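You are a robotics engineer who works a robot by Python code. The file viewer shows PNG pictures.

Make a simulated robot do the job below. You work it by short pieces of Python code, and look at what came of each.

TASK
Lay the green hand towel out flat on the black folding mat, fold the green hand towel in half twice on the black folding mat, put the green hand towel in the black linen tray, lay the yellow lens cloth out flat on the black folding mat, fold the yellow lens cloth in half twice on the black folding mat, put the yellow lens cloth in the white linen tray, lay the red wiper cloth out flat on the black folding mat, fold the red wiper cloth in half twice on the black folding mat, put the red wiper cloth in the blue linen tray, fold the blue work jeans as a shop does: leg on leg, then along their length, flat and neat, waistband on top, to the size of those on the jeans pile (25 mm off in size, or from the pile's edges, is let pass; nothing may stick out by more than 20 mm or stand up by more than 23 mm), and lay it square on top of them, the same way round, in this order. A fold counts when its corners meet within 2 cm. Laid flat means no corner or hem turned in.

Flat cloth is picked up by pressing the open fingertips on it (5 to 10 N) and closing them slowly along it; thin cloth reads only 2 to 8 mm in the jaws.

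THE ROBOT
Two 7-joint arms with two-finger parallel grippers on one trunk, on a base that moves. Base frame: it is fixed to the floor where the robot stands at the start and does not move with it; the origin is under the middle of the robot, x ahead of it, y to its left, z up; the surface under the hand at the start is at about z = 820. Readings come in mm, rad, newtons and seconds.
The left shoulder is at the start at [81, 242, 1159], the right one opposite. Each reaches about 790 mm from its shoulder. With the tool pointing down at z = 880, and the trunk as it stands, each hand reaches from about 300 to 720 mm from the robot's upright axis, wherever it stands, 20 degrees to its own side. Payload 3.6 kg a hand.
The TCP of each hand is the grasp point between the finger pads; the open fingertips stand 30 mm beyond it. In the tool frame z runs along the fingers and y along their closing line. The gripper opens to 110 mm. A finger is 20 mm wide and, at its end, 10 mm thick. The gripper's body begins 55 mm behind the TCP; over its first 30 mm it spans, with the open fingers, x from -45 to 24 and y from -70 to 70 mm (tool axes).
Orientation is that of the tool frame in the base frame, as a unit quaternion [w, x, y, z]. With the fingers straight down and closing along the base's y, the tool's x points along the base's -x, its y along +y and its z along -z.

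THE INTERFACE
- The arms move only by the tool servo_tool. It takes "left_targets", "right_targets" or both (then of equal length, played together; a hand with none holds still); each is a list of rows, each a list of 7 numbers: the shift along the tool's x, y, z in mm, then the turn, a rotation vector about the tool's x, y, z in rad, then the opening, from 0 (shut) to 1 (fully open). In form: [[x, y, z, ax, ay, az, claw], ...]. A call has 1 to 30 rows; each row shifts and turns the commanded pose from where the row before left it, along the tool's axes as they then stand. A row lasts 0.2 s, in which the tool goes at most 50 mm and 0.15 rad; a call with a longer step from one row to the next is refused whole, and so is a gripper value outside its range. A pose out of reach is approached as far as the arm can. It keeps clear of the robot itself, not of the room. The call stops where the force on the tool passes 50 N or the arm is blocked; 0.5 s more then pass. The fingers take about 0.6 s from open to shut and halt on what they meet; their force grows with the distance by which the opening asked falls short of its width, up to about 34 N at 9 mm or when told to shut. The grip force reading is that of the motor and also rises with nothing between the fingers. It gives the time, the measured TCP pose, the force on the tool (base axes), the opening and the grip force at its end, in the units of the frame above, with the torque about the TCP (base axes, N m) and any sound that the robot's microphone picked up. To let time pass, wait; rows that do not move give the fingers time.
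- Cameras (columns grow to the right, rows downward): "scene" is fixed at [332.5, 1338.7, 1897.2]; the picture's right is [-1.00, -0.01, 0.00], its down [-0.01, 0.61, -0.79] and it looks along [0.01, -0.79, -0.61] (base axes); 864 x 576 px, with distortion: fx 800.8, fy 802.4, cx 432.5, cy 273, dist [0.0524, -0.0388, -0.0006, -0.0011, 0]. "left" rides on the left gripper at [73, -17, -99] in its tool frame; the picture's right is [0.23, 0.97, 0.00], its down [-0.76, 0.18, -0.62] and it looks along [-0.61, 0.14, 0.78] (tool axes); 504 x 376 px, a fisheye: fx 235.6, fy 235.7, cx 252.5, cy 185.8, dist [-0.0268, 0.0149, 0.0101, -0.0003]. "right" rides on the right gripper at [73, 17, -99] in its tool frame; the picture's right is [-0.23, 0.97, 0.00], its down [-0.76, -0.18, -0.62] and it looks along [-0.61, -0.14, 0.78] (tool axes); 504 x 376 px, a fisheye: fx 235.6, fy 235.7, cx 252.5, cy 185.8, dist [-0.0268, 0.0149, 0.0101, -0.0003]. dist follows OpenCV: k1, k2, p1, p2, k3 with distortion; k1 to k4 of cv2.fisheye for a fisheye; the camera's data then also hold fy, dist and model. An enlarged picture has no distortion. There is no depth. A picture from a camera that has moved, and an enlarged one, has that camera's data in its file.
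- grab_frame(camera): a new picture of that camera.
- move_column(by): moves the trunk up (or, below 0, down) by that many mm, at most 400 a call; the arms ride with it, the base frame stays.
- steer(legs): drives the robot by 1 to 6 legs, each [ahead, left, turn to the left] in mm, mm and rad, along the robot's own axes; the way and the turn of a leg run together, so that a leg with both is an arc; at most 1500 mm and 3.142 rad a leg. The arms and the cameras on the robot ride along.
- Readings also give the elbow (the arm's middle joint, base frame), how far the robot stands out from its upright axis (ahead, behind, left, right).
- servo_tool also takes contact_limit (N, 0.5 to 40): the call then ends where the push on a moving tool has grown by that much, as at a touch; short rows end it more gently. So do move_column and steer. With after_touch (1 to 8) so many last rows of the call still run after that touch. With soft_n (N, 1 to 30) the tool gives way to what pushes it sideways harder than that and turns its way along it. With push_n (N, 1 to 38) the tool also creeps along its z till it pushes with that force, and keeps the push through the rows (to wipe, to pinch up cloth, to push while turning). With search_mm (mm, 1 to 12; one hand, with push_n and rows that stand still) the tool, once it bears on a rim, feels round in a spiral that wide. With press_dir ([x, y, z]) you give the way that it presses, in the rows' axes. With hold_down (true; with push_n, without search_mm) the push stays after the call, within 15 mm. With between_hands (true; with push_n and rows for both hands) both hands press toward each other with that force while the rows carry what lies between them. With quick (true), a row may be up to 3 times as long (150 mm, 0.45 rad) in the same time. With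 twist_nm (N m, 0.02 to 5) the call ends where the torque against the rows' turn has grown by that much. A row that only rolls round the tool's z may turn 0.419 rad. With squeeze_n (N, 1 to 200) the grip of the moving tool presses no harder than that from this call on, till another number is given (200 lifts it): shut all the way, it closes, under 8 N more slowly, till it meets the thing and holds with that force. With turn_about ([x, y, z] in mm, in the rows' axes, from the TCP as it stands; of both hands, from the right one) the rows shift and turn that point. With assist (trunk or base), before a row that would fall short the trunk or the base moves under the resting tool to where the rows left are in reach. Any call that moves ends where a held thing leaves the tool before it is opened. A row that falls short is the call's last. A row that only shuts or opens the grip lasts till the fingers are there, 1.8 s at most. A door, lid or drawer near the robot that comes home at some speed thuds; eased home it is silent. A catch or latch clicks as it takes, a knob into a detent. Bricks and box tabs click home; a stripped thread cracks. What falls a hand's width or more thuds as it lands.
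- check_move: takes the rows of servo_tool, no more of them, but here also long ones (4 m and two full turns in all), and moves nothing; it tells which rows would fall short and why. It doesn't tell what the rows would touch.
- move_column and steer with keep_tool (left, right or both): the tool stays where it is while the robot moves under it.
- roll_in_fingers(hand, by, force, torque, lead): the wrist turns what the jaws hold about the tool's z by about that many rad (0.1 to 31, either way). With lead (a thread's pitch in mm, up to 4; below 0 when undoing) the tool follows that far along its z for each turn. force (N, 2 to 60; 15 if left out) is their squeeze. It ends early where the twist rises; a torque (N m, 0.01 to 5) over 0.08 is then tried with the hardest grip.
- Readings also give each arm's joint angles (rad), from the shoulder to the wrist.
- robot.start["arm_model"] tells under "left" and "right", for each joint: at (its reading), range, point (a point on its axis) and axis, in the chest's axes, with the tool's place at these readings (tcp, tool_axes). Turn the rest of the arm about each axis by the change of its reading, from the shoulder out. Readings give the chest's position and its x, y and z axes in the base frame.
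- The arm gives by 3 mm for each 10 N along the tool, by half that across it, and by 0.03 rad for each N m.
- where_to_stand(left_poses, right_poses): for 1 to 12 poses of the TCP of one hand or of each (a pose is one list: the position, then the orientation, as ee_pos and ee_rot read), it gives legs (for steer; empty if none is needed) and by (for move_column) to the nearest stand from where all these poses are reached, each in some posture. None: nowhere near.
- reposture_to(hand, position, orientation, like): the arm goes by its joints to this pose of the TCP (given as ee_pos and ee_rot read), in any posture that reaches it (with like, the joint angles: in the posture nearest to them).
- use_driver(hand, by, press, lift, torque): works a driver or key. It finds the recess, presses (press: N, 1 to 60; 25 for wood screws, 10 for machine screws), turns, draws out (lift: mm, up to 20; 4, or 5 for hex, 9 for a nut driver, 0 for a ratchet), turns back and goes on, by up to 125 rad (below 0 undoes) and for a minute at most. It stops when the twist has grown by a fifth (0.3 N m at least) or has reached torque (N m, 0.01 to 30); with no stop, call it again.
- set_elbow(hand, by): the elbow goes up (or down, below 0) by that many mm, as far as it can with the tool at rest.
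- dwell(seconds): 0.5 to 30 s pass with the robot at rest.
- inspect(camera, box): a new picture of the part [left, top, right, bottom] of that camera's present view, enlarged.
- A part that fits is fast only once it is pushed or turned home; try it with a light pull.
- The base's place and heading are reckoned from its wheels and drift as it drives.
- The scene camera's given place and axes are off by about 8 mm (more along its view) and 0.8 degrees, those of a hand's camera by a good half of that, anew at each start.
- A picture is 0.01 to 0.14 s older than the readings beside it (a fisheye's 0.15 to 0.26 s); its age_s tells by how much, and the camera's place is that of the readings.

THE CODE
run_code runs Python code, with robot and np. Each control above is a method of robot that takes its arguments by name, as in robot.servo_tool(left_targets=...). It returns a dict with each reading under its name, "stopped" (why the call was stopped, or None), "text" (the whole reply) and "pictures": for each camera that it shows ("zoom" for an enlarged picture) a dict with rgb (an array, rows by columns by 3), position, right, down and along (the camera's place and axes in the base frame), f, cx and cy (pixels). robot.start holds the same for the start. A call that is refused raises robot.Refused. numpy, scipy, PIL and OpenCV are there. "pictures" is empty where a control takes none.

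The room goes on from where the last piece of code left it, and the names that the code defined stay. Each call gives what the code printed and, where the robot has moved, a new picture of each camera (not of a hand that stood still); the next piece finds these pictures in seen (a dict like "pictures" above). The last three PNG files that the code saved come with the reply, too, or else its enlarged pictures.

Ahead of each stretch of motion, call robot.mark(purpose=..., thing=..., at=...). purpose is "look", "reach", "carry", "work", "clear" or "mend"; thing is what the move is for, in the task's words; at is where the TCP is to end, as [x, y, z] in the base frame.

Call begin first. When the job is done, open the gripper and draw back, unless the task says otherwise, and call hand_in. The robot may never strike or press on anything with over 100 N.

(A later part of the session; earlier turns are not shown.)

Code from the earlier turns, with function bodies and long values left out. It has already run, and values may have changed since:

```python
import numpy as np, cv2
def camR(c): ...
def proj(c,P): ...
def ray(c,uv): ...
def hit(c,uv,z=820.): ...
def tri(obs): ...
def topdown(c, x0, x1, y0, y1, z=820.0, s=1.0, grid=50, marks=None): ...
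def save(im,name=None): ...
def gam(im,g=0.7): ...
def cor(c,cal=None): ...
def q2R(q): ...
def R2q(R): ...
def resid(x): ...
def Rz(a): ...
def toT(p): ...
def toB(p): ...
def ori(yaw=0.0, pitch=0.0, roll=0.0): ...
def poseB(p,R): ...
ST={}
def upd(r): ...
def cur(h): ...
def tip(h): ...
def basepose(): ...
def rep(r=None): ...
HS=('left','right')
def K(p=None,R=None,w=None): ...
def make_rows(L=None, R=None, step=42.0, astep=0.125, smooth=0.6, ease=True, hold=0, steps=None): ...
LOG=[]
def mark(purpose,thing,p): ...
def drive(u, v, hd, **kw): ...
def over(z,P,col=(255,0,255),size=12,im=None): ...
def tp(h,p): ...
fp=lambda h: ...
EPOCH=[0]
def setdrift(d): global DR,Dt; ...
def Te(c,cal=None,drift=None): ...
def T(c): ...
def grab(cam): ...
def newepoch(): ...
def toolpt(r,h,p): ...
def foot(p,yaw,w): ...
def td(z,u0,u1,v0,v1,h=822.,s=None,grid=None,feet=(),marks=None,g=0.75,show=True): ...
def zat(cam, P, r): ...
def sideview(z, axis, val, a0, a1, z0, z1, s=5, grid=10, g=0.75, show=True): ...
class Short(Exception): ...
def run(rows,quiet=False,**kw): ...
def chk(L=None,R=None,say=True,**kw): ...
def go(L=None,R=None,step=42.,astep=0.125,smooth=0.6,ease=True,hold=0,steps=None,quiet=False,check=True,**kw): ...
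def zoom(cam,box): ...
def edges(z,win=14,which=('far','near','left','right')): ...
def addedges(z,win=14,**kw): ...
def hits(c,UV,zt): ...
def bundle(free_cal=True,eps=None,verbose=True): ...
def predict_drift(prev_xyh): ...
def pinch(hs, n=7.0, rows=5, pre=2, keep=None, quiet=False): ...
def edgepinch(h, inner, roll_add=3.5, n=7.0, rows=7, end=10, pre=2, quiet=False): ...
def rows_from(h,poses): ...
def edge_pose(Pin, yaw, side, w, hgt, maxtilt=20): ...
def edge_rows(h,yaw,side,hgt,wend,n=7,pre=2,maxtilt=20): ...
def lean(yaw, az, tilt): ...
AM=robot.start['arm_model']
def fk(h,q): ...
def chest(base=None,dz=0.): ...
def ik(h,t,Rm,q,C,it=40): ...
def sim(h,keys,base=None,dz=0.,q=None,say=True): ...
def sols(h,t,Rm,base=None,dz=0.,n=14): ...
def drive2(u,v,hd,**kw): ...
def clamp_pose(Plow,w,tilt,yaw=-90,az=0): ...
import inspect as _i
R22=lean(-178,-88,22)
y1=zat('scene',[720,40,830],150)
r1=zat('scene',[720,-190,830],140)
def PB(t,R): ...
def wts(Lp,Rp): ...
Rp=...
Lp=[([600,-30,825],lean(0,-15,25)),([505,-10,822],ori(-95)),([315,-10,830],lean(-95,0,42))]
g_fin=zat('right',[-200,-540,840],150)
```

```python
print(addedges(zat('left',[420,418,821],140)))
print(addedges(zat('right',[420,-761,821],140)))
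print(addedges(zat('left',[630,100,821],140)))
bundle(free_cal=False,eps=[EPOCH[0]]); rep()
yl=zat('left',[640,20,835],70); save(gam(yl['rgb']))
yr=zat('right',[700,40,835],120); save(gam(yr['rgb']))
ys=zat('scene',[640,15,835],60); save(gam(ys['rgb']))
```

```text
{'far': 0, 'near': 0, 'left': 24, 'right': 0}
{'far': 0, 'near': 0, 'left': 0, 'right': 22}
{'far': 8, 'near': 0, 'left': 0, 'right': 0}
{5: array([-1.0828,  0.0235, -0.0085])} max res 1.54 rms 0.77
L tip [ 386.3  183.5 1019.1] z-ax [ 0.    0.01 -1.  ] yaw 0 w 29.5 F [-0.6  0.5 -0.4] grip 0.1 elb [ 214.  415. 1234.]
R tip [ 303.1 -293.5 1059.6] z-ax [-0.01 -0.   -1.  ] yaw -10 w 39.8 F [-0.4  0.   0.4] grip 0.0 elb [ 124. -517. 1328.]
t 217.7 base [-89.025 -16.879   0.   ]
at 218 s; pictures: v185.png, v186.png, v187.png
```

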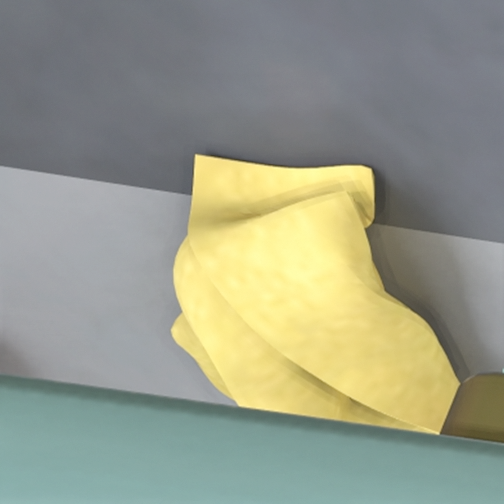

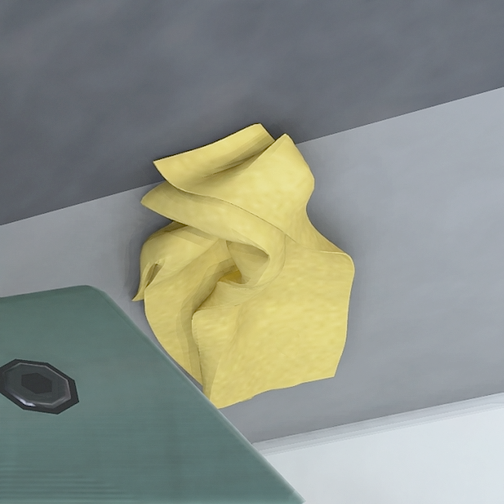

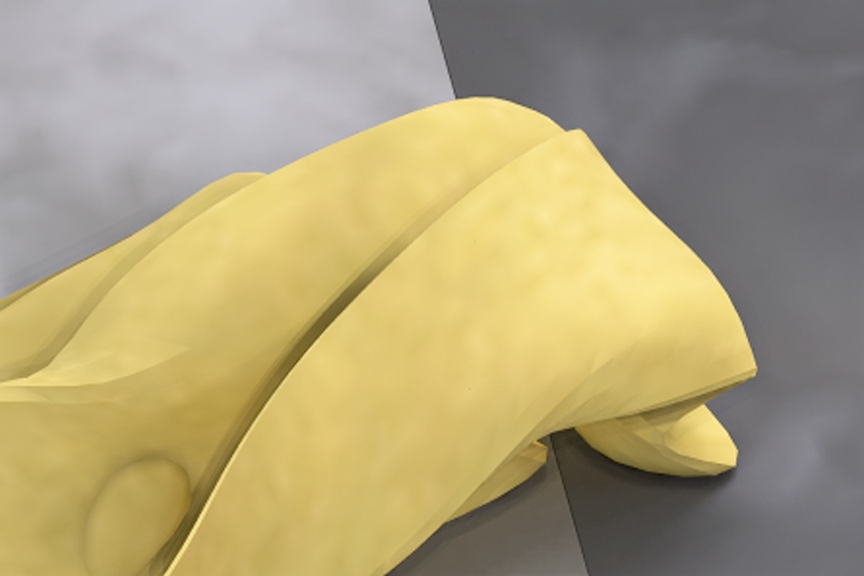

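```python
print('Y3',tri([(T(yl),(197,156)),(T(yr),(153,161))]))
print('B',tri([(T(yl),(190,236)),(T(yr),(141,204)),(T(ys),(577,131))]))
print('fold top',tri([(T(yl),(347,190)),(T(yr),(285,134)),(T(ys),(757,372))]))
print('fold low',tri([(T(yl),(371,168)),(T(yr),(260,124)),(T(ys),(737,460))]))
td(yl,570,680,-40,90,h=823,feet=[((612,19),10,26)])
td(yr,570,680,-40,90,h=823,feet=[((612,19),10,26)])
for dz in (-80,-130):
  for yaw,p in ((10,33),(0,33),(15,25),(10,20)):
    print(dz,yaw,p); sim('right',[K([560,0,900],ori(yaw,p)),K([618,20,826])],dz=dz)
```

```text
Y3 (array([612.7347,  -0.4847, 822.4518]), [0.15329521601969553, 0.15329521601969415])
B (array([624.5301,  -5.3013, 837.6791]), [9.011081143855945, 8.655266569677147, 8.376070554615094])
fold top (array([602.5915,  47.6674, 837.644 ]), [0.4047452302732359, 1.3536598708059224, 1.3662146910602264])
fold low (array([606.7589,  48.4969, 822.3024]), [0.26107107642631755, 1.344465532772386, 1.101897201785071])
-80 10 33
[560.   0. 900.] err 0 [ 1.85  0.07 -2.    1.28 -2.22  1.1  -2.18] elbow [ 303. -256. 1181.] wrist [ 442.  -21. 1084.]
[618.  20. 826.] err 0 [ 1.57 -0.19 -1.95  0.59 -2.07  0.94 -2.54] elbow [ 285. -174. 1099.] wrist [ 500.   -1. 1010.]
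-80 0 33
[560.   0. 900.] err 0 [ 1.86  0.   -2.02  1.22 -2.24  1.2  -2.05] elbow [ 302. -234. 1183.] wrist [ 440.   -0. 1084.]
[618.  20. 826.] err 0 [ 1.55 -0.3  -1.97  0.43 -2.1   1.02 -2.44] elbow [ 273. -142. 1092.] wrist [ 498.   20. 1010.]
-80 15 25
[560.   0. 900.] err 0 [ 1.83  0.04 -1.96  1.13 -1.99  1.14 -2.53] elbow [ 303. -247. 1178.] wrist [ 470.  -24. 1099.]
[618.  20. 826.] err 11 [ 1.6  -0.28 -2.13  0.38 -1.6   0.98 -2.93] elbow [ 278. -149. 1103.] wrist [ 518.   -8. 1026.]
-80 10 20
[560.   0. 900.] err 0 [ 1.83 -0.03 -1.96  0.99 -1.9   1.25 -2.6 ] elbow [ 301. -225. 1176.] wrist [ 486.  -13. 1107.]
[618.  20. 826.] err 33 [ 1.59 -0.22 -1.9   0.49 -1.91  1.13 -2.82] elbow [ 285. -167. 1106.] wrist [ 515.   -7. 1034.]
-130 10 33
[560.   0. 900.] err 0 [ 1.99  0.11 -1.96  1.39 -2.19  1.19 -2.2 ] elbow [ 314. -267. 1165.] wrist [ 442.  -21. 1084.]
[618.  20. 826.] err 0 [ 1.76 -0.09 -1.96  0.88 -2.12  1.04 -2.41] elbow [ 313. -206. 1092.] wrist [ 500.   -1. 1010.]
-130 0 33
[560.   0. 900.] err 0 [ 2.01  0.04 -1.99  1.33 -2.21  1.28 -2.06] elbow [ 313. -246. 1169.] wrist [ 440.   -0. 1084.]
[618.  20. 826.] err 0 [ 1.76 -0.17 -1.99  0.79 -2.15  1.13 -2.27] elbow [ 308. -183. 1091.] wrist [ 498.   20. 1010.]
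-130 15 25
[560.   0. 900.] err 0 [ 1.98  0.09 -1.93  1.24 -1.97  1.23 -2.52] elbow [ 314. -260. 1162.] wrist [ 470.  -24. 1099.]
[618.  20. 826.] err 0 [ 1.73 -0.17 -1.91  0.63 -1.89  1.13 -2.83] elbow [ 307. -181. 1086.] wrist [ 528.   -4. 1025.]
-130 10 20
[560.   0. 900.] err 0 [ 1.98  0.02 -1.93  1.11 -1.89  1.33 -2.58] elbow [ 314. -239. 1161.] wrist [ 486.  -13. 1107.]
[618.  20. 826.] err 8 [ 1.76 -0.29 -2.15  0.42 -1.57  1.19 -2.91] elbow [ 297. -148. 1088.] wrist [ 537.    4. 1032.]
at 218 s; pictures: v188.png, v189.png
```

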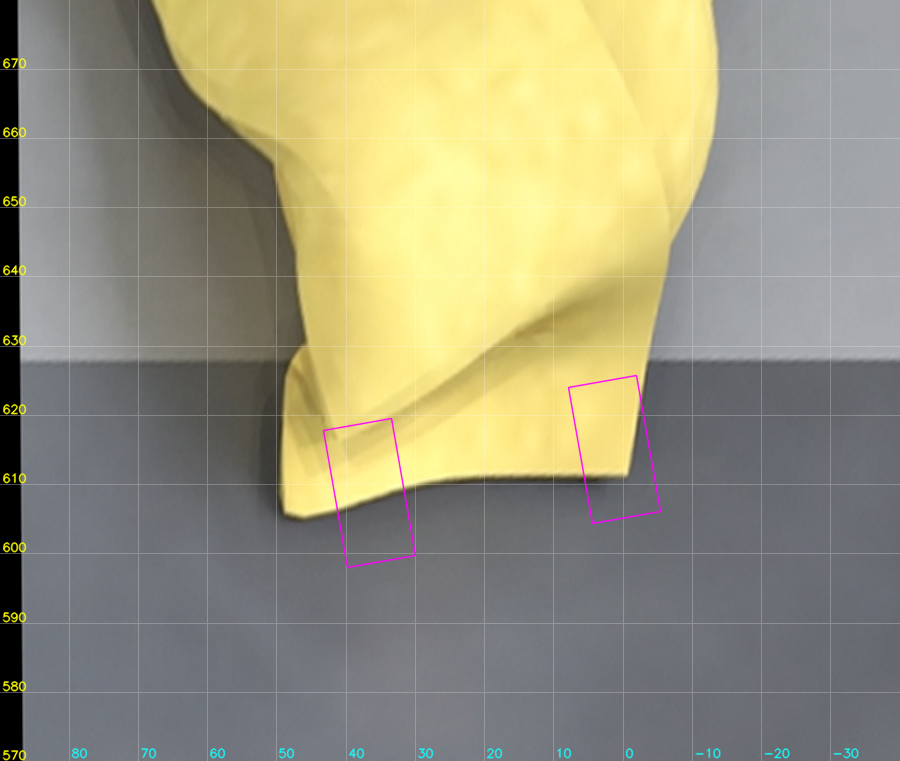

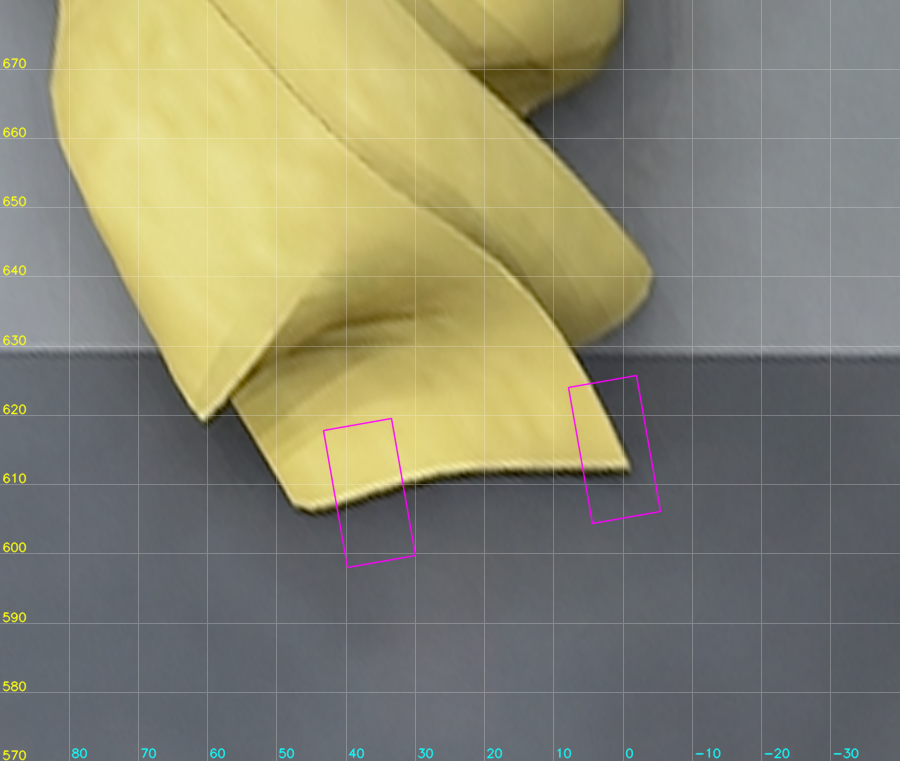

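```python
mark('reach','yellow lens cloth',[622,16,826])
rep(upd(robot.move_column(by=-120)))
Ry=ori(5,28)
tgt=np.array([624,16,830.])
go(R=[K([500,-70,930],ori(0,22),30),K(tgt-Ry[:,2]*35,Ry,26)],hold=1)
z=zat('right',[618,15,825],45); td(z,570,680,-40,90,h=823,feet=[((616+9,16),5,26)]); save(gam(z['rgb']))
```

```text
L tip [385.9 181.1 901.1] z-ax [ 0.    0.01 -1.  ] yaw -0 w 29.5 F [-0.5 -0.3 -0.6] grip 0.1 elb [ 238.  430. 1141.]
R tip [ 301.  -295.9  940.6] z-ax [-0.01 -0.   -1.  ] yaw -10 w 39.8 F [0.5 0.3 0.1] grip 0.1 elb [ 143. -537. 1153.]
t 219.8 base [-89.153 -16.94    0.   ]
L tip [386.2 182.4 899.4] z-ax [ 0.    0.01 -1.  ] yaw -0 w 29.5 F [-0.1  0.1 -1.2] grip 0.1 elb [ 240.  432. 1140.]
R tip [608.6  14.  858.4] z-ax [ 0.47  0.04 -0.88] yaw 5 w 26.0 F [ 0.5 -0.4  0.3] grip 0.0 elb [ 308. -207. 1090.]
t 222.8 base [-89.153 -16.94    0.   ]
at 223 s; pictures: scene, right, left, v190.png, v191.png
```

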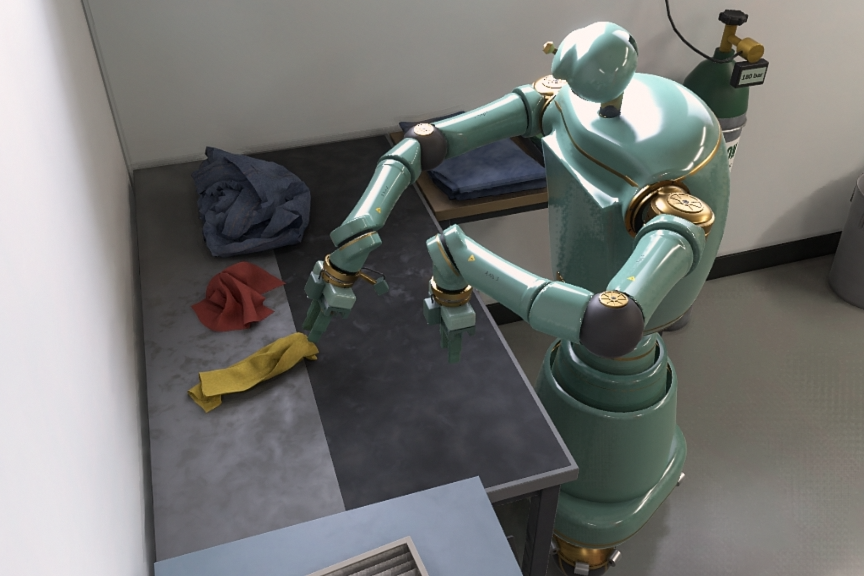

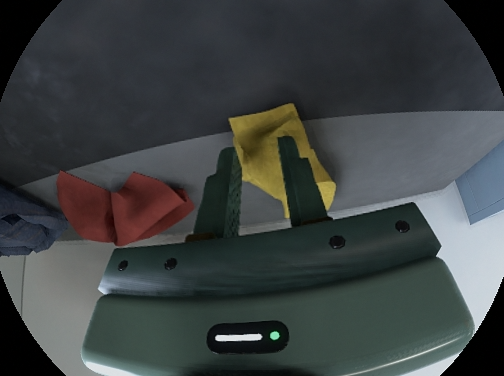

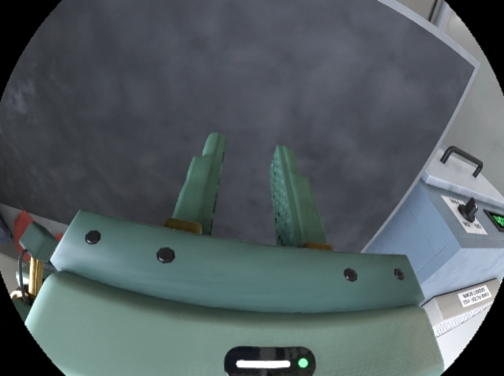

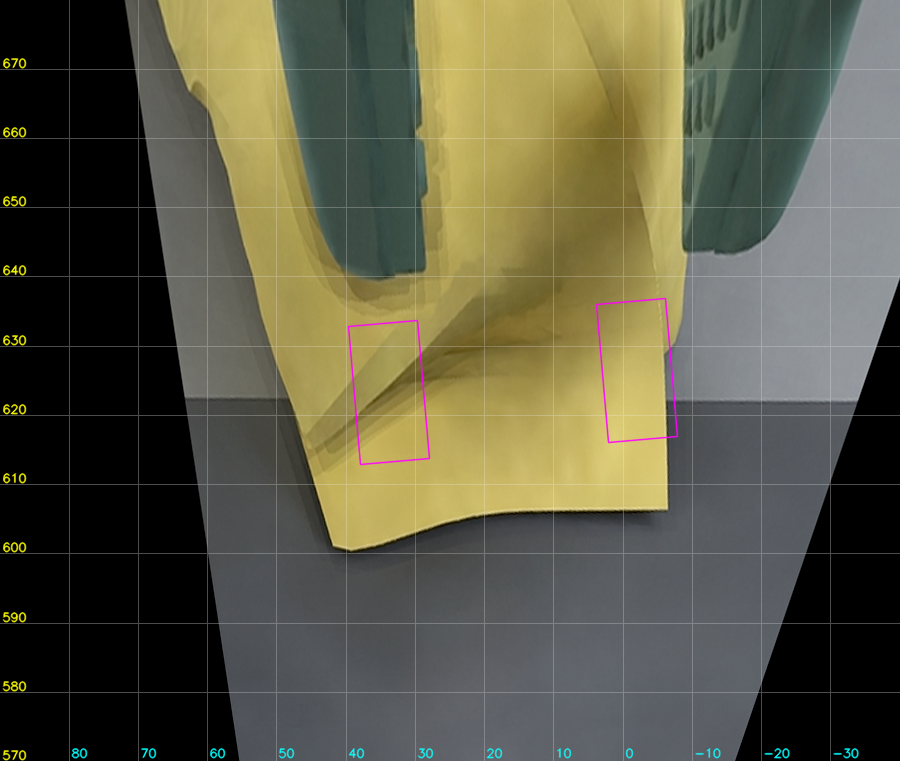

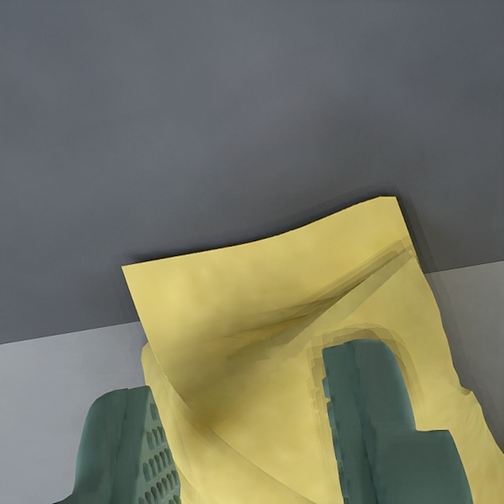

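```python
z=zat('right',[618,15,825],45); td(z,570,680,-40,90,h=821.5,feet=[((621,12),5,26)])
print(T(z)['position'], z.get('age_s'))
zl=zat('left',[618,15,825],45); save(gam(zl['rgb']))
zs=zat('scene',[615,15,840],45); save(gam(zs['rgb']))
```

```text
[476.2584  14.0172 939.0599] 0.228
at 223 s; pictures: v192.png, v193.png, v194.png
```

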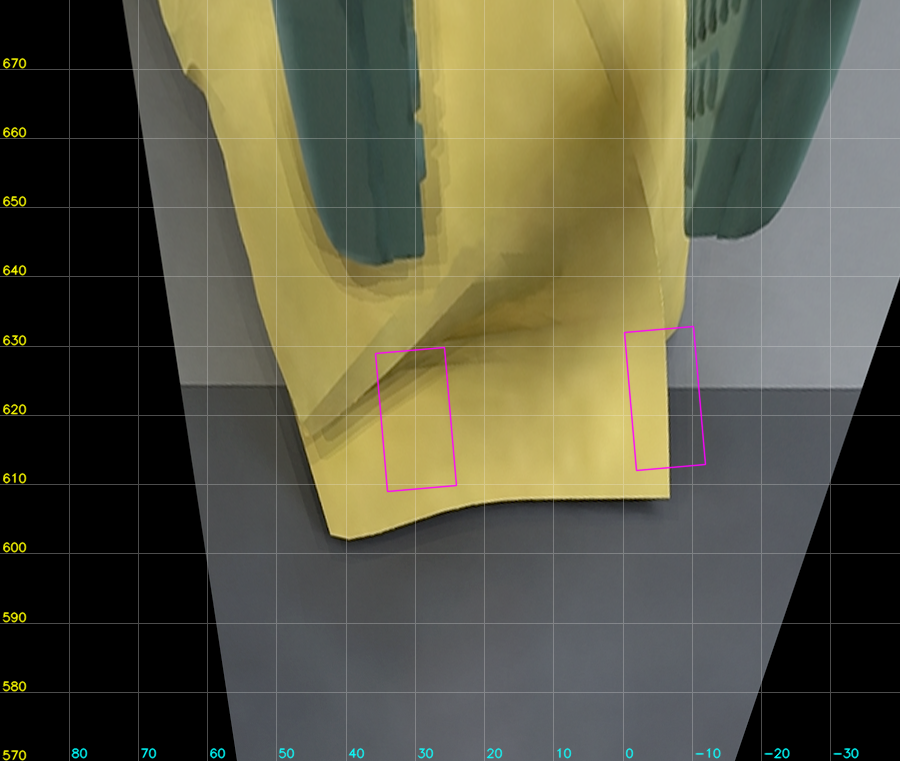

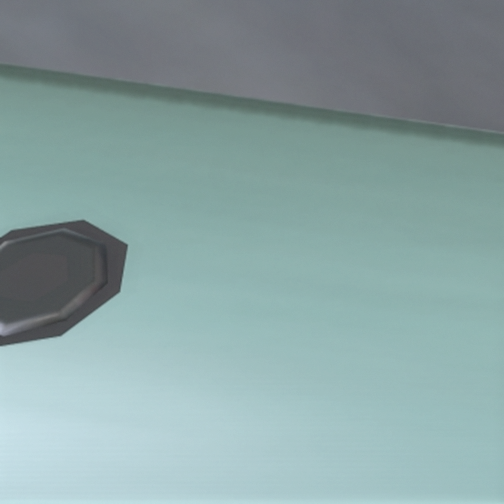

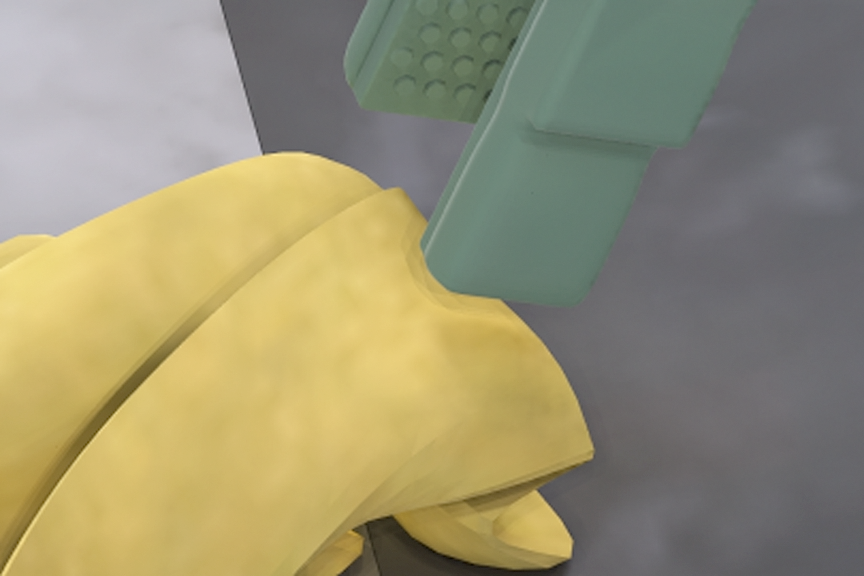

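```python
go(R=[K([613,11.5,838]),K([619.5,11.5,831])],steps=[25,10],smooth=0.3,quiet=True)
mark('work','yellow lens cloth',[619,11,824])
pinch(['right'],n=6)
z=zat('right',[618,12,828],35); save(gam(z['rgb']))
zs=zat('scene',[615,15,840],55); save(gam(zs['rgb']))
```

```text
L tip [385.1 183.9 899.4] z-ax [ 0.    0.01 -1.  ] yaw -0 w 29.5 F [-0.2 -0.7  0. ] grip 0.2 elb [ 240.  432. 1140.]
R tip [625.2  12.9 825.2] z-ax [ 0.47  0.04 -0.88] yaw 5 w 5.3 F [-0.9 -0.7  6.2] grip 4.8 elb [ 302. -181. 1069.]
t 231.0 base [-89.153 -16.94    0.   ]
at 231 s; pictures: scene, right, v195.png, v196.png
```

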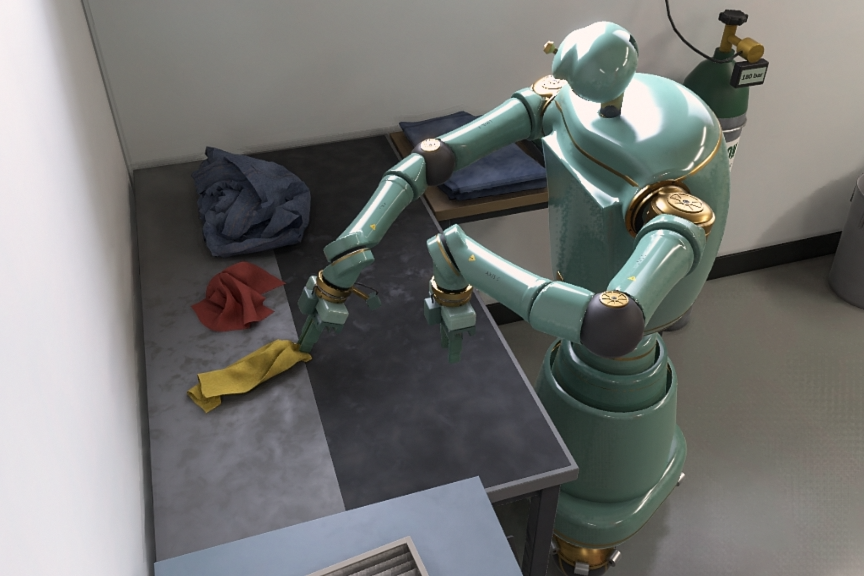

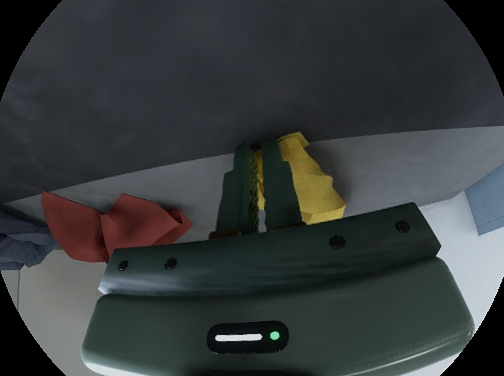

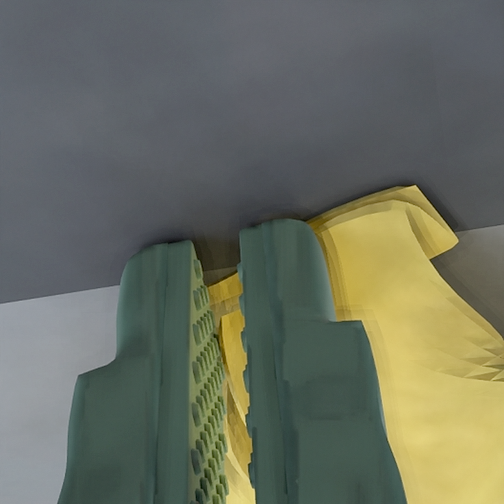

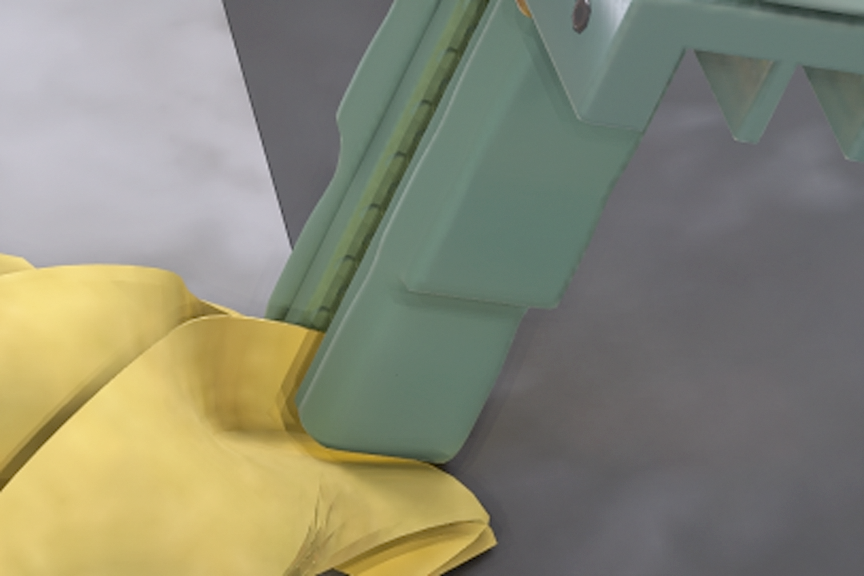

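```python
run({'right_targets':[[0,0,0,0,0,0,0]]*2})
mark('carry','yellow lens cloth',[600,0,850])
go(R=[K([600,2,850])],step=20,hold=1)
z=zat('right',tip('right'),35); save(gam(z['rgb']))
zs=zat('scene',tip('right')+[15,0,0],65); save(gam(zs['rgb']))
```

```text
L tip [385.1 183.9 899.4] z-ax [ 0.    0.01 -1.  ] yaw -0 w 29.5 F [ 0.1  0.2 -0.4] grip 0.1 elb [ 240.  432. 1140.]
R tip [625.2  13.  825.2] z-ax [ 0.47  0.04 -0.88] yaw 5 w 5.3 F [ 0.1 -0.3  7.5] grip 4.1 elb [ 302. -181. 1069.]
t 231.5 base [-89.153 -16.94    0.   ]
L tip [385.7 183.9 899.1] z-ax [ 0.    0.01 -1.  ] yaw -0 w 29.5 F [ 0.7 -0.2  0.2] grip 0.0 elb [ 240.  432. 1140.]
R tip [599.7   0.2 847.2] z-ax [ 0.47  0.04 -0.88] yaw 5 w 1.6 F [ 0.1 -0.1 -0.2] grip 34.3 elb [ 315. -228. 1088.]
t 232.8 base [-89.153 -16.94    0.   ]
at 233 s; pictures: scene, right, v197.png, v198.png
```

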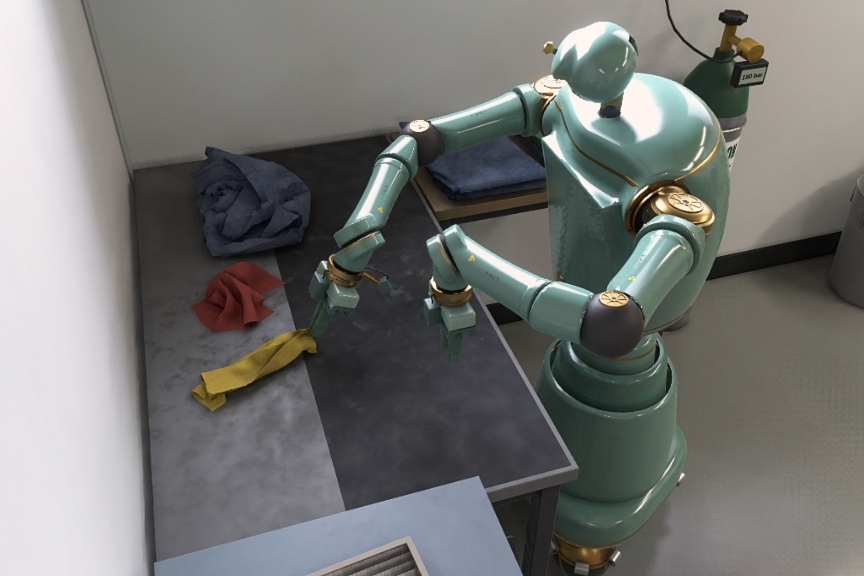

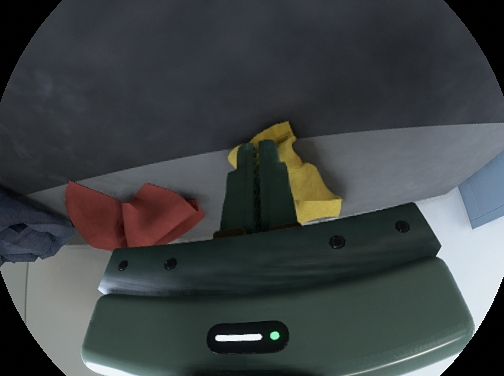

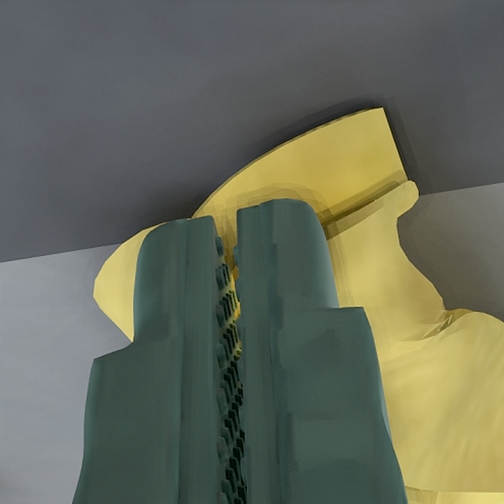

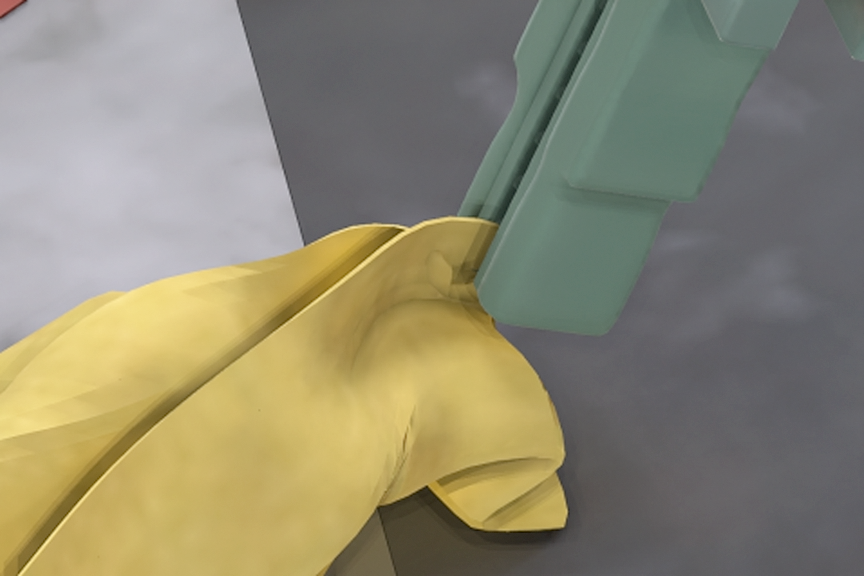

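```python
mark('carry','yellow lens cloth',[380,-190,880])
go(R=[K([530,-45,890],ori(10,20)),K([380,-190,880],ori(20,10))],step=35,hold=2)
zs=zat('scene',[500,-80,835],170); save(gam(zs['rgb'])); td(zs,350,700,-260,100,h=828)
zl=zat('left',[530,-50,835],120); save(gam(zl['rgb']))
```

```text
L tip [385.4 184.2 899.3] z-ax [ 0.    0.01 -1.  ] yaw -0 w 29.5 F [-1.  -0.2  0.6] grip 0.2 elb [ 240.  432. 1140.]
R tip [ 381.1 -189.3  880.5] z-ax [ 0.16  0.06 -0.98] yaw 20 w 1.6 F [ 0.6 -0.3  0.9] grip 34.4 elb [ 238. -466. 1141.]
t 235.3 base [-89.153 -16.94    0.   ]
at 235 s; pictures: scene, right, v199.png, v200.png, v201.png
```

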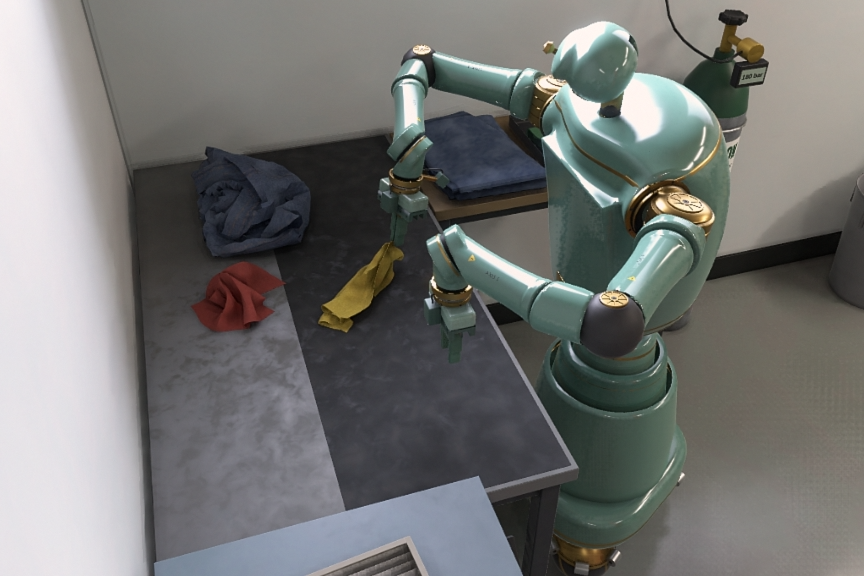

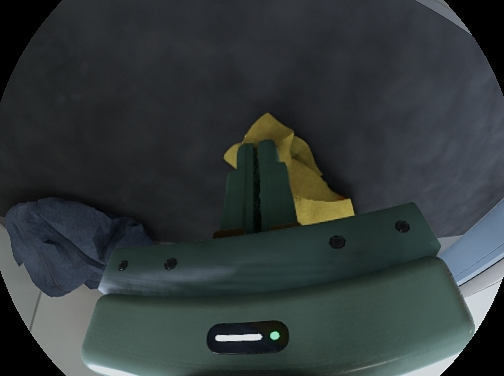

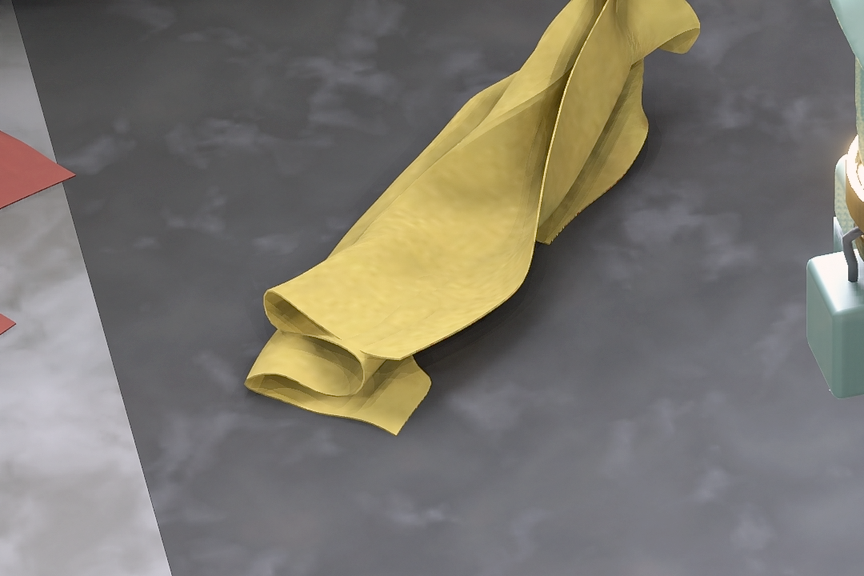

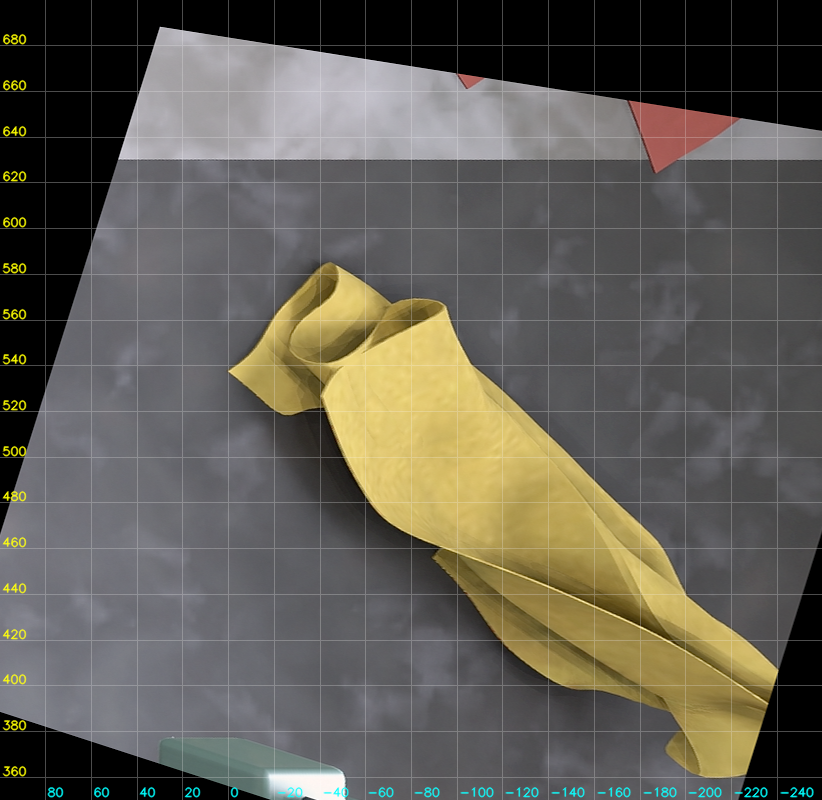

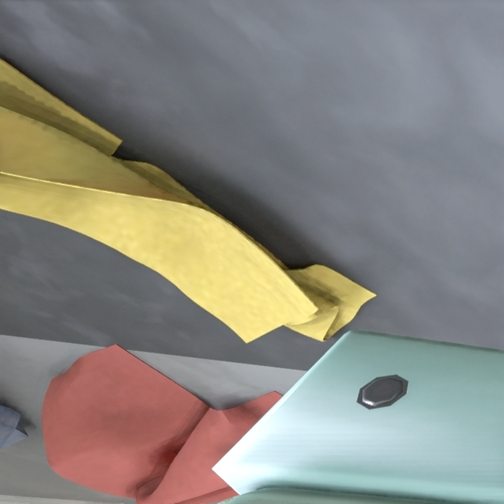

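```python
zs2=zat('scene',[530,-40,835],50); save(gam(zs2['rgb']))
zl2=zat('left',[525,-35,835],45); save(gam(zl2['rgb']))
zr2=zat('right',[525,-35,835],60); save(gam(zr2['rgb']))
```

```text
at 235 s; pictures: v202.png, v203.png, v204.png
```

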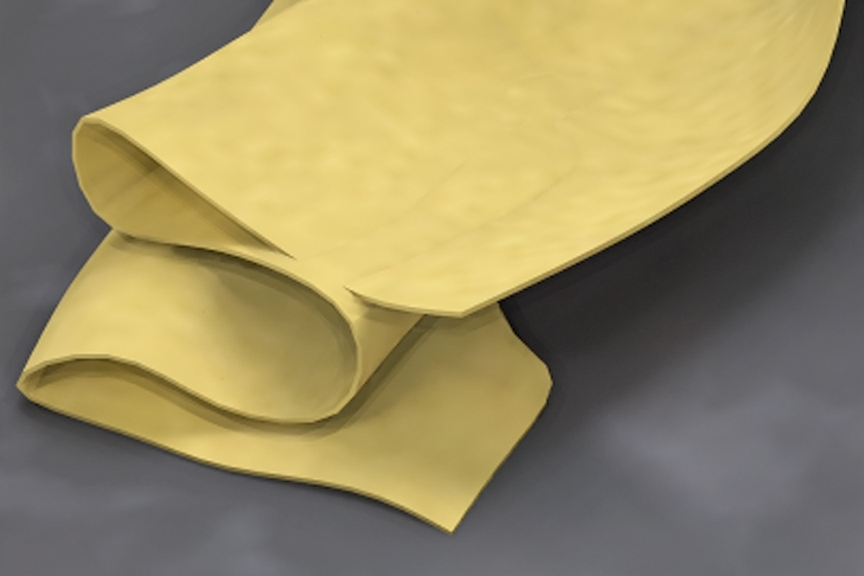

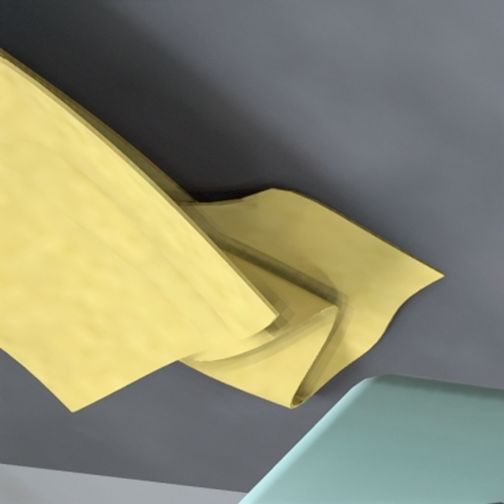

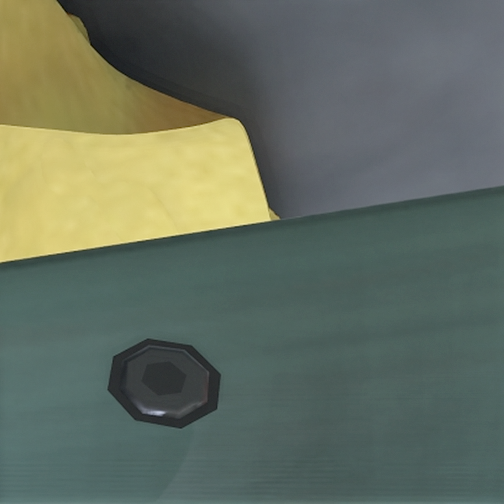

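```python
A,res=tri([(T(zs2),(463,313)),(T(zl2),(279,315))]); print('A',A,res)
print('Y2',tri([(T(zs2),(453,531)),(T(zl2),(443,276))]))
print('fold2',tri([(T(zs2),(345,405)),(T(zl2),(334,308))]))
def curve3(c1,pts1,c2,poly2):
    # points of a curve seen in picture 1, matched to a polyline in picture 2
    poly2=np.array(poly2,float); D=np.vstack([np.linspace(poly2[i],poly2[i+1],30) for i in range(len(poly2)-1)]); out=[]
    for p in pts1:
        best=min((tri([(c1,p),(c2,q)]) for q in D),key=lambda r:r[1][0]); out.append(best[0]); print(p,best[0].round(1),round(best[1][0],2))
    return np.array(out)
H=curve3(T(zs2),[(560,270),(660,218),(790,125)],T(zl2),[(279,315),(200,228),(100,128),(0,50)])
```

```text
A [529.2295 -26.3318 842.9823] [1.5919261815412193, 1.5919261815416506]
Y2 (array([535.697 , -11.1337, 819.9754]), [1.8175425735048332, 1.817542573504848])
fold2 (array([544.6987, -32.2161, 825.9679]), [1.5214407763949334, 1.5214407763949152])
(560, 270) [517.7 -16.8 853.7] 0.28
(660, 218) [502.2 -26.3 850.2] 0.02
(790, 125) [479.3 -49.6 841.3] 0.05
at 235 s; pictures: none, as the robot has not moved
```

```python
print(ST['left_joint angles'],ST['right_joint angles'])
Rc=lean(27,-63,45)
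for yl_ in (30,60,90):
    print('left',yl_); sim('left',[K([500,10,880],Rc),K([522,-42,838]),K([480,0,1090],ori(yl_)),K([530,0,1060]),K([285,0,830],lean(yl_,0,15))],dz=0)
for yr_ in (30,60,90):
    print('right',yr_); sim('right',[K([480,-230,1090],ori(yr_)),K([530,-230,1060]),K([285,-230,830],lean(yr_,0,15))],dz=0)
```

```text
[1.908, 0.815, -1.71, 1.965, 2.19, -1.81, 1.709] [1.915, 0.815, -1.787, 2.121, -2.171, 1.574, -2.637]
left 30
[500.  10. 880.] err 0 [ 1.49  0.63 -1.42  1.7   1.62 -0.92  1.74] elbow [ 262.  385. 1042.] wrist [ 429.  149. 1036.]
[522. -42. 838.] err 0 [ 1.43  0.44 -1.45  1.49  1.55 -0.85  1.7 ] elbow [ 281.  330. 1018.] wrist [451.  97. 994.]
[ 480.    0. 1090.] err 0 [ 2.22  0.04 -1.67  0.95  2.74 -2.19  2.22] elbow [ 289.  208. 1246.] wrist [ 480.    0. 1310.]
[ 530.    0. 1060.] err 0 [ 2.11 -0.13 -1.66  0.52  2.65 -2.23  1.99] elbow [ 294.  153. 1212.] wrist [ 530.   -0. 1280.]
[285.   0. 830.] err 2 [ 2.64 -0.37 -2.47  2.19  1.61 -0.43  2.95] elbow [ 207.   93. 1316.] wrist [ 229.   -1. 1043.]
left 60
[500.  10. 880.] err 0 [ 1.49  0.63 -1.42  1.7   1.62 -0.92  1.74] elbow [ 262.  385. 1042.] wrist [ 429.  149. 1036.]
[522. -42. 838.] err 0 [ 1.43  0.44 -1.45  1.49  1.55 -0.85  1.7 ] elbow [ 281.  330. 1018.] wrist [451.  97. 994.]
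[ 480.    0. 1090.] err 0 [ 2.24  0.04 -1.72  0.95  2.76 -2.15  2.71] elbow [ 286.  207. 1251.] wrist [ 480.   -0. 1310.]
[ 530.    0. 1060.] err 0 [ 2.13 -0.14 -1.71  0.52  2.68 -2.21  2.5 ] elbow [ 293.  152. 1214.] wrist [ 530.   -0. 1280.]
[285.   0. 830.] err 30 [ 2.69 -0.37 -2.51  2.14  2.04 -0.33  2.97] elbow [ 197.   94. 1326.] wrist [ 251.   -1. 1058.]
left 90
[500.  10. 880.] err 0 [ 1.49  0.63 -1.42  1.7   1.62 -0.92  1.74] elbow [ 262.  385. 1042.] wrist [ 429.  149. 1036.]
[522. -42. 838.] err 0 [ 1.43  0.44 -1.45  1.49  1.55 -0.85  1.7 ] elbow [ 281.  330. 1018.] wrist [451.  97. 994.]
[ 480.    0. 1090.] err 25 [ 2.38  0.05 -2.01  1.03  2.83 -1.85  2.97] elbow [ 270.  211. 1281.] wrist [ 476.    9. 1301.]
[ 530.    0. 1060.] err 13 [ 2.18 -0.15 -1.91  0.52  2.83 -2.13  2.95] elbow [ 289.  150. 1223.] wrist [ 530.   -0. 1280.]
[285.   0. 830.] err 54 [ 2.77 -0.37 -2.54  2.16  2.51 -0.24  2.97] elbow [ 180.   94. 1341.] wrist [ 257.    7. 1076.]
right 30
[ 480. -230. 1090.] err 127 [ 2.36  0.81 -2.1   1.55 -1.68  1.48 -2.97] elbow [ 200. -396. 1318.] wrist [ 420. -222. 1249.]
[ 530. -230. 1060.] err 115 [ 2.36  0.81 -2.1   1.39 -1.68  1.48 -2.97] elbow [ 200. -396. 1318.] wrist [ 437. -237. 1270.]
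[ 285. -230.  830.] err 95 [ 2.11  0.83 -2.26  2.33 -2.32  1.3  -2.44] elbow [ 225. -475. 1171.] wrist [ 280. -225. 1035.]
right 60
[ 480. -230. 1090.] err 272 [ 2.62  0.52 -2.38  1.8  -1.43  1.04 -2.97] elbow [ 209. -471. 1223.] wrist [ 417. -274. 1184.]
[ 530. -230. 1060.] err 270 [ 2.62  0.52 -2.38  1.66 -1.43  1.04 -2.97] elbow [ 209. -471. 1223.] wrist [ 442. -301. 1197.]
[ 285. -230.  830.] err 216 [ 2.33  0.65 -2.54  2.33 -2.21  1.01 -2.76] elbow [ 237. -436. 1229.] wrist [ 280. -225. 1035.]
right 90
[ 480. -230. 1090.] err 339 [ 2.34  0.8  -2.23  1.99 -1.74  1.21 -2.97] elbow [ 206. -395. 1314.] wrist [ 381. -217. 1168.]
[ 530. -230. 1060.] err 321 [ 2.34  0.8  -2.23  1.84 -1.74  1.21 -2.97] elbow [ 206. -395. 1314.] wrist [ 414. -234. 1194.]
[ 285. -230.  830.] err 279 [ 2.3   0.47 -2.54  2.33 -2.32  1.   -2.97] elbow [ 263. -388. 1236.] wrist [ 270. -191. 1023.]
at 235 s; pictures: none, as the robot has not moved
```

```python
Rc=lean(27,-63,50); n_=np.array([.454,-.891,0]); upc=Rc[:,1]*np.sign(Rc[2,1]); print(upc,Rc[:,2])
hem=np.array([518,-30,843.])
pre=hem-n_*30; pre[2]=850
mark('reach','yellow lens cloth',hem)
go(L=[K(pre+upc*15,Rc,30)],hold=2)
zl2=zat('left',[520,-35,840],40); save(gam(zl2['rgb']))
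zs2=zat('scene',[520,-30,840],55); save(gam(zs2['rgb']))
zr2=zat('right',[505,-35,840],50); save(gam(zr2['rgb']))
```

```text
[ 0.2918 -0.5727  0.766 ] [ 0.3478 -0.6826 -0.6428]
L tip [509.  -13.6 863.8] z-ax [ 0.34 -0.68 -0.65] yaw 27 w 29.5 F [-0.4 -0.2  0.3] grip 0.0 elb [ 265.  372. 1018.]
R tip [ 381.1 -189.2  880.5] z-ax [ 0.16  0.06 -0.98] yaw 20 w 1.6 F [ 0.6 -0.1 -1.2] grip 34.0 elb [ 238. -466. 1140.]
t 237.7 base [-89.153 -16.94    0.   ]
at 238 s; pictures: scene, left, v205.png, v206.png, v207.png
```

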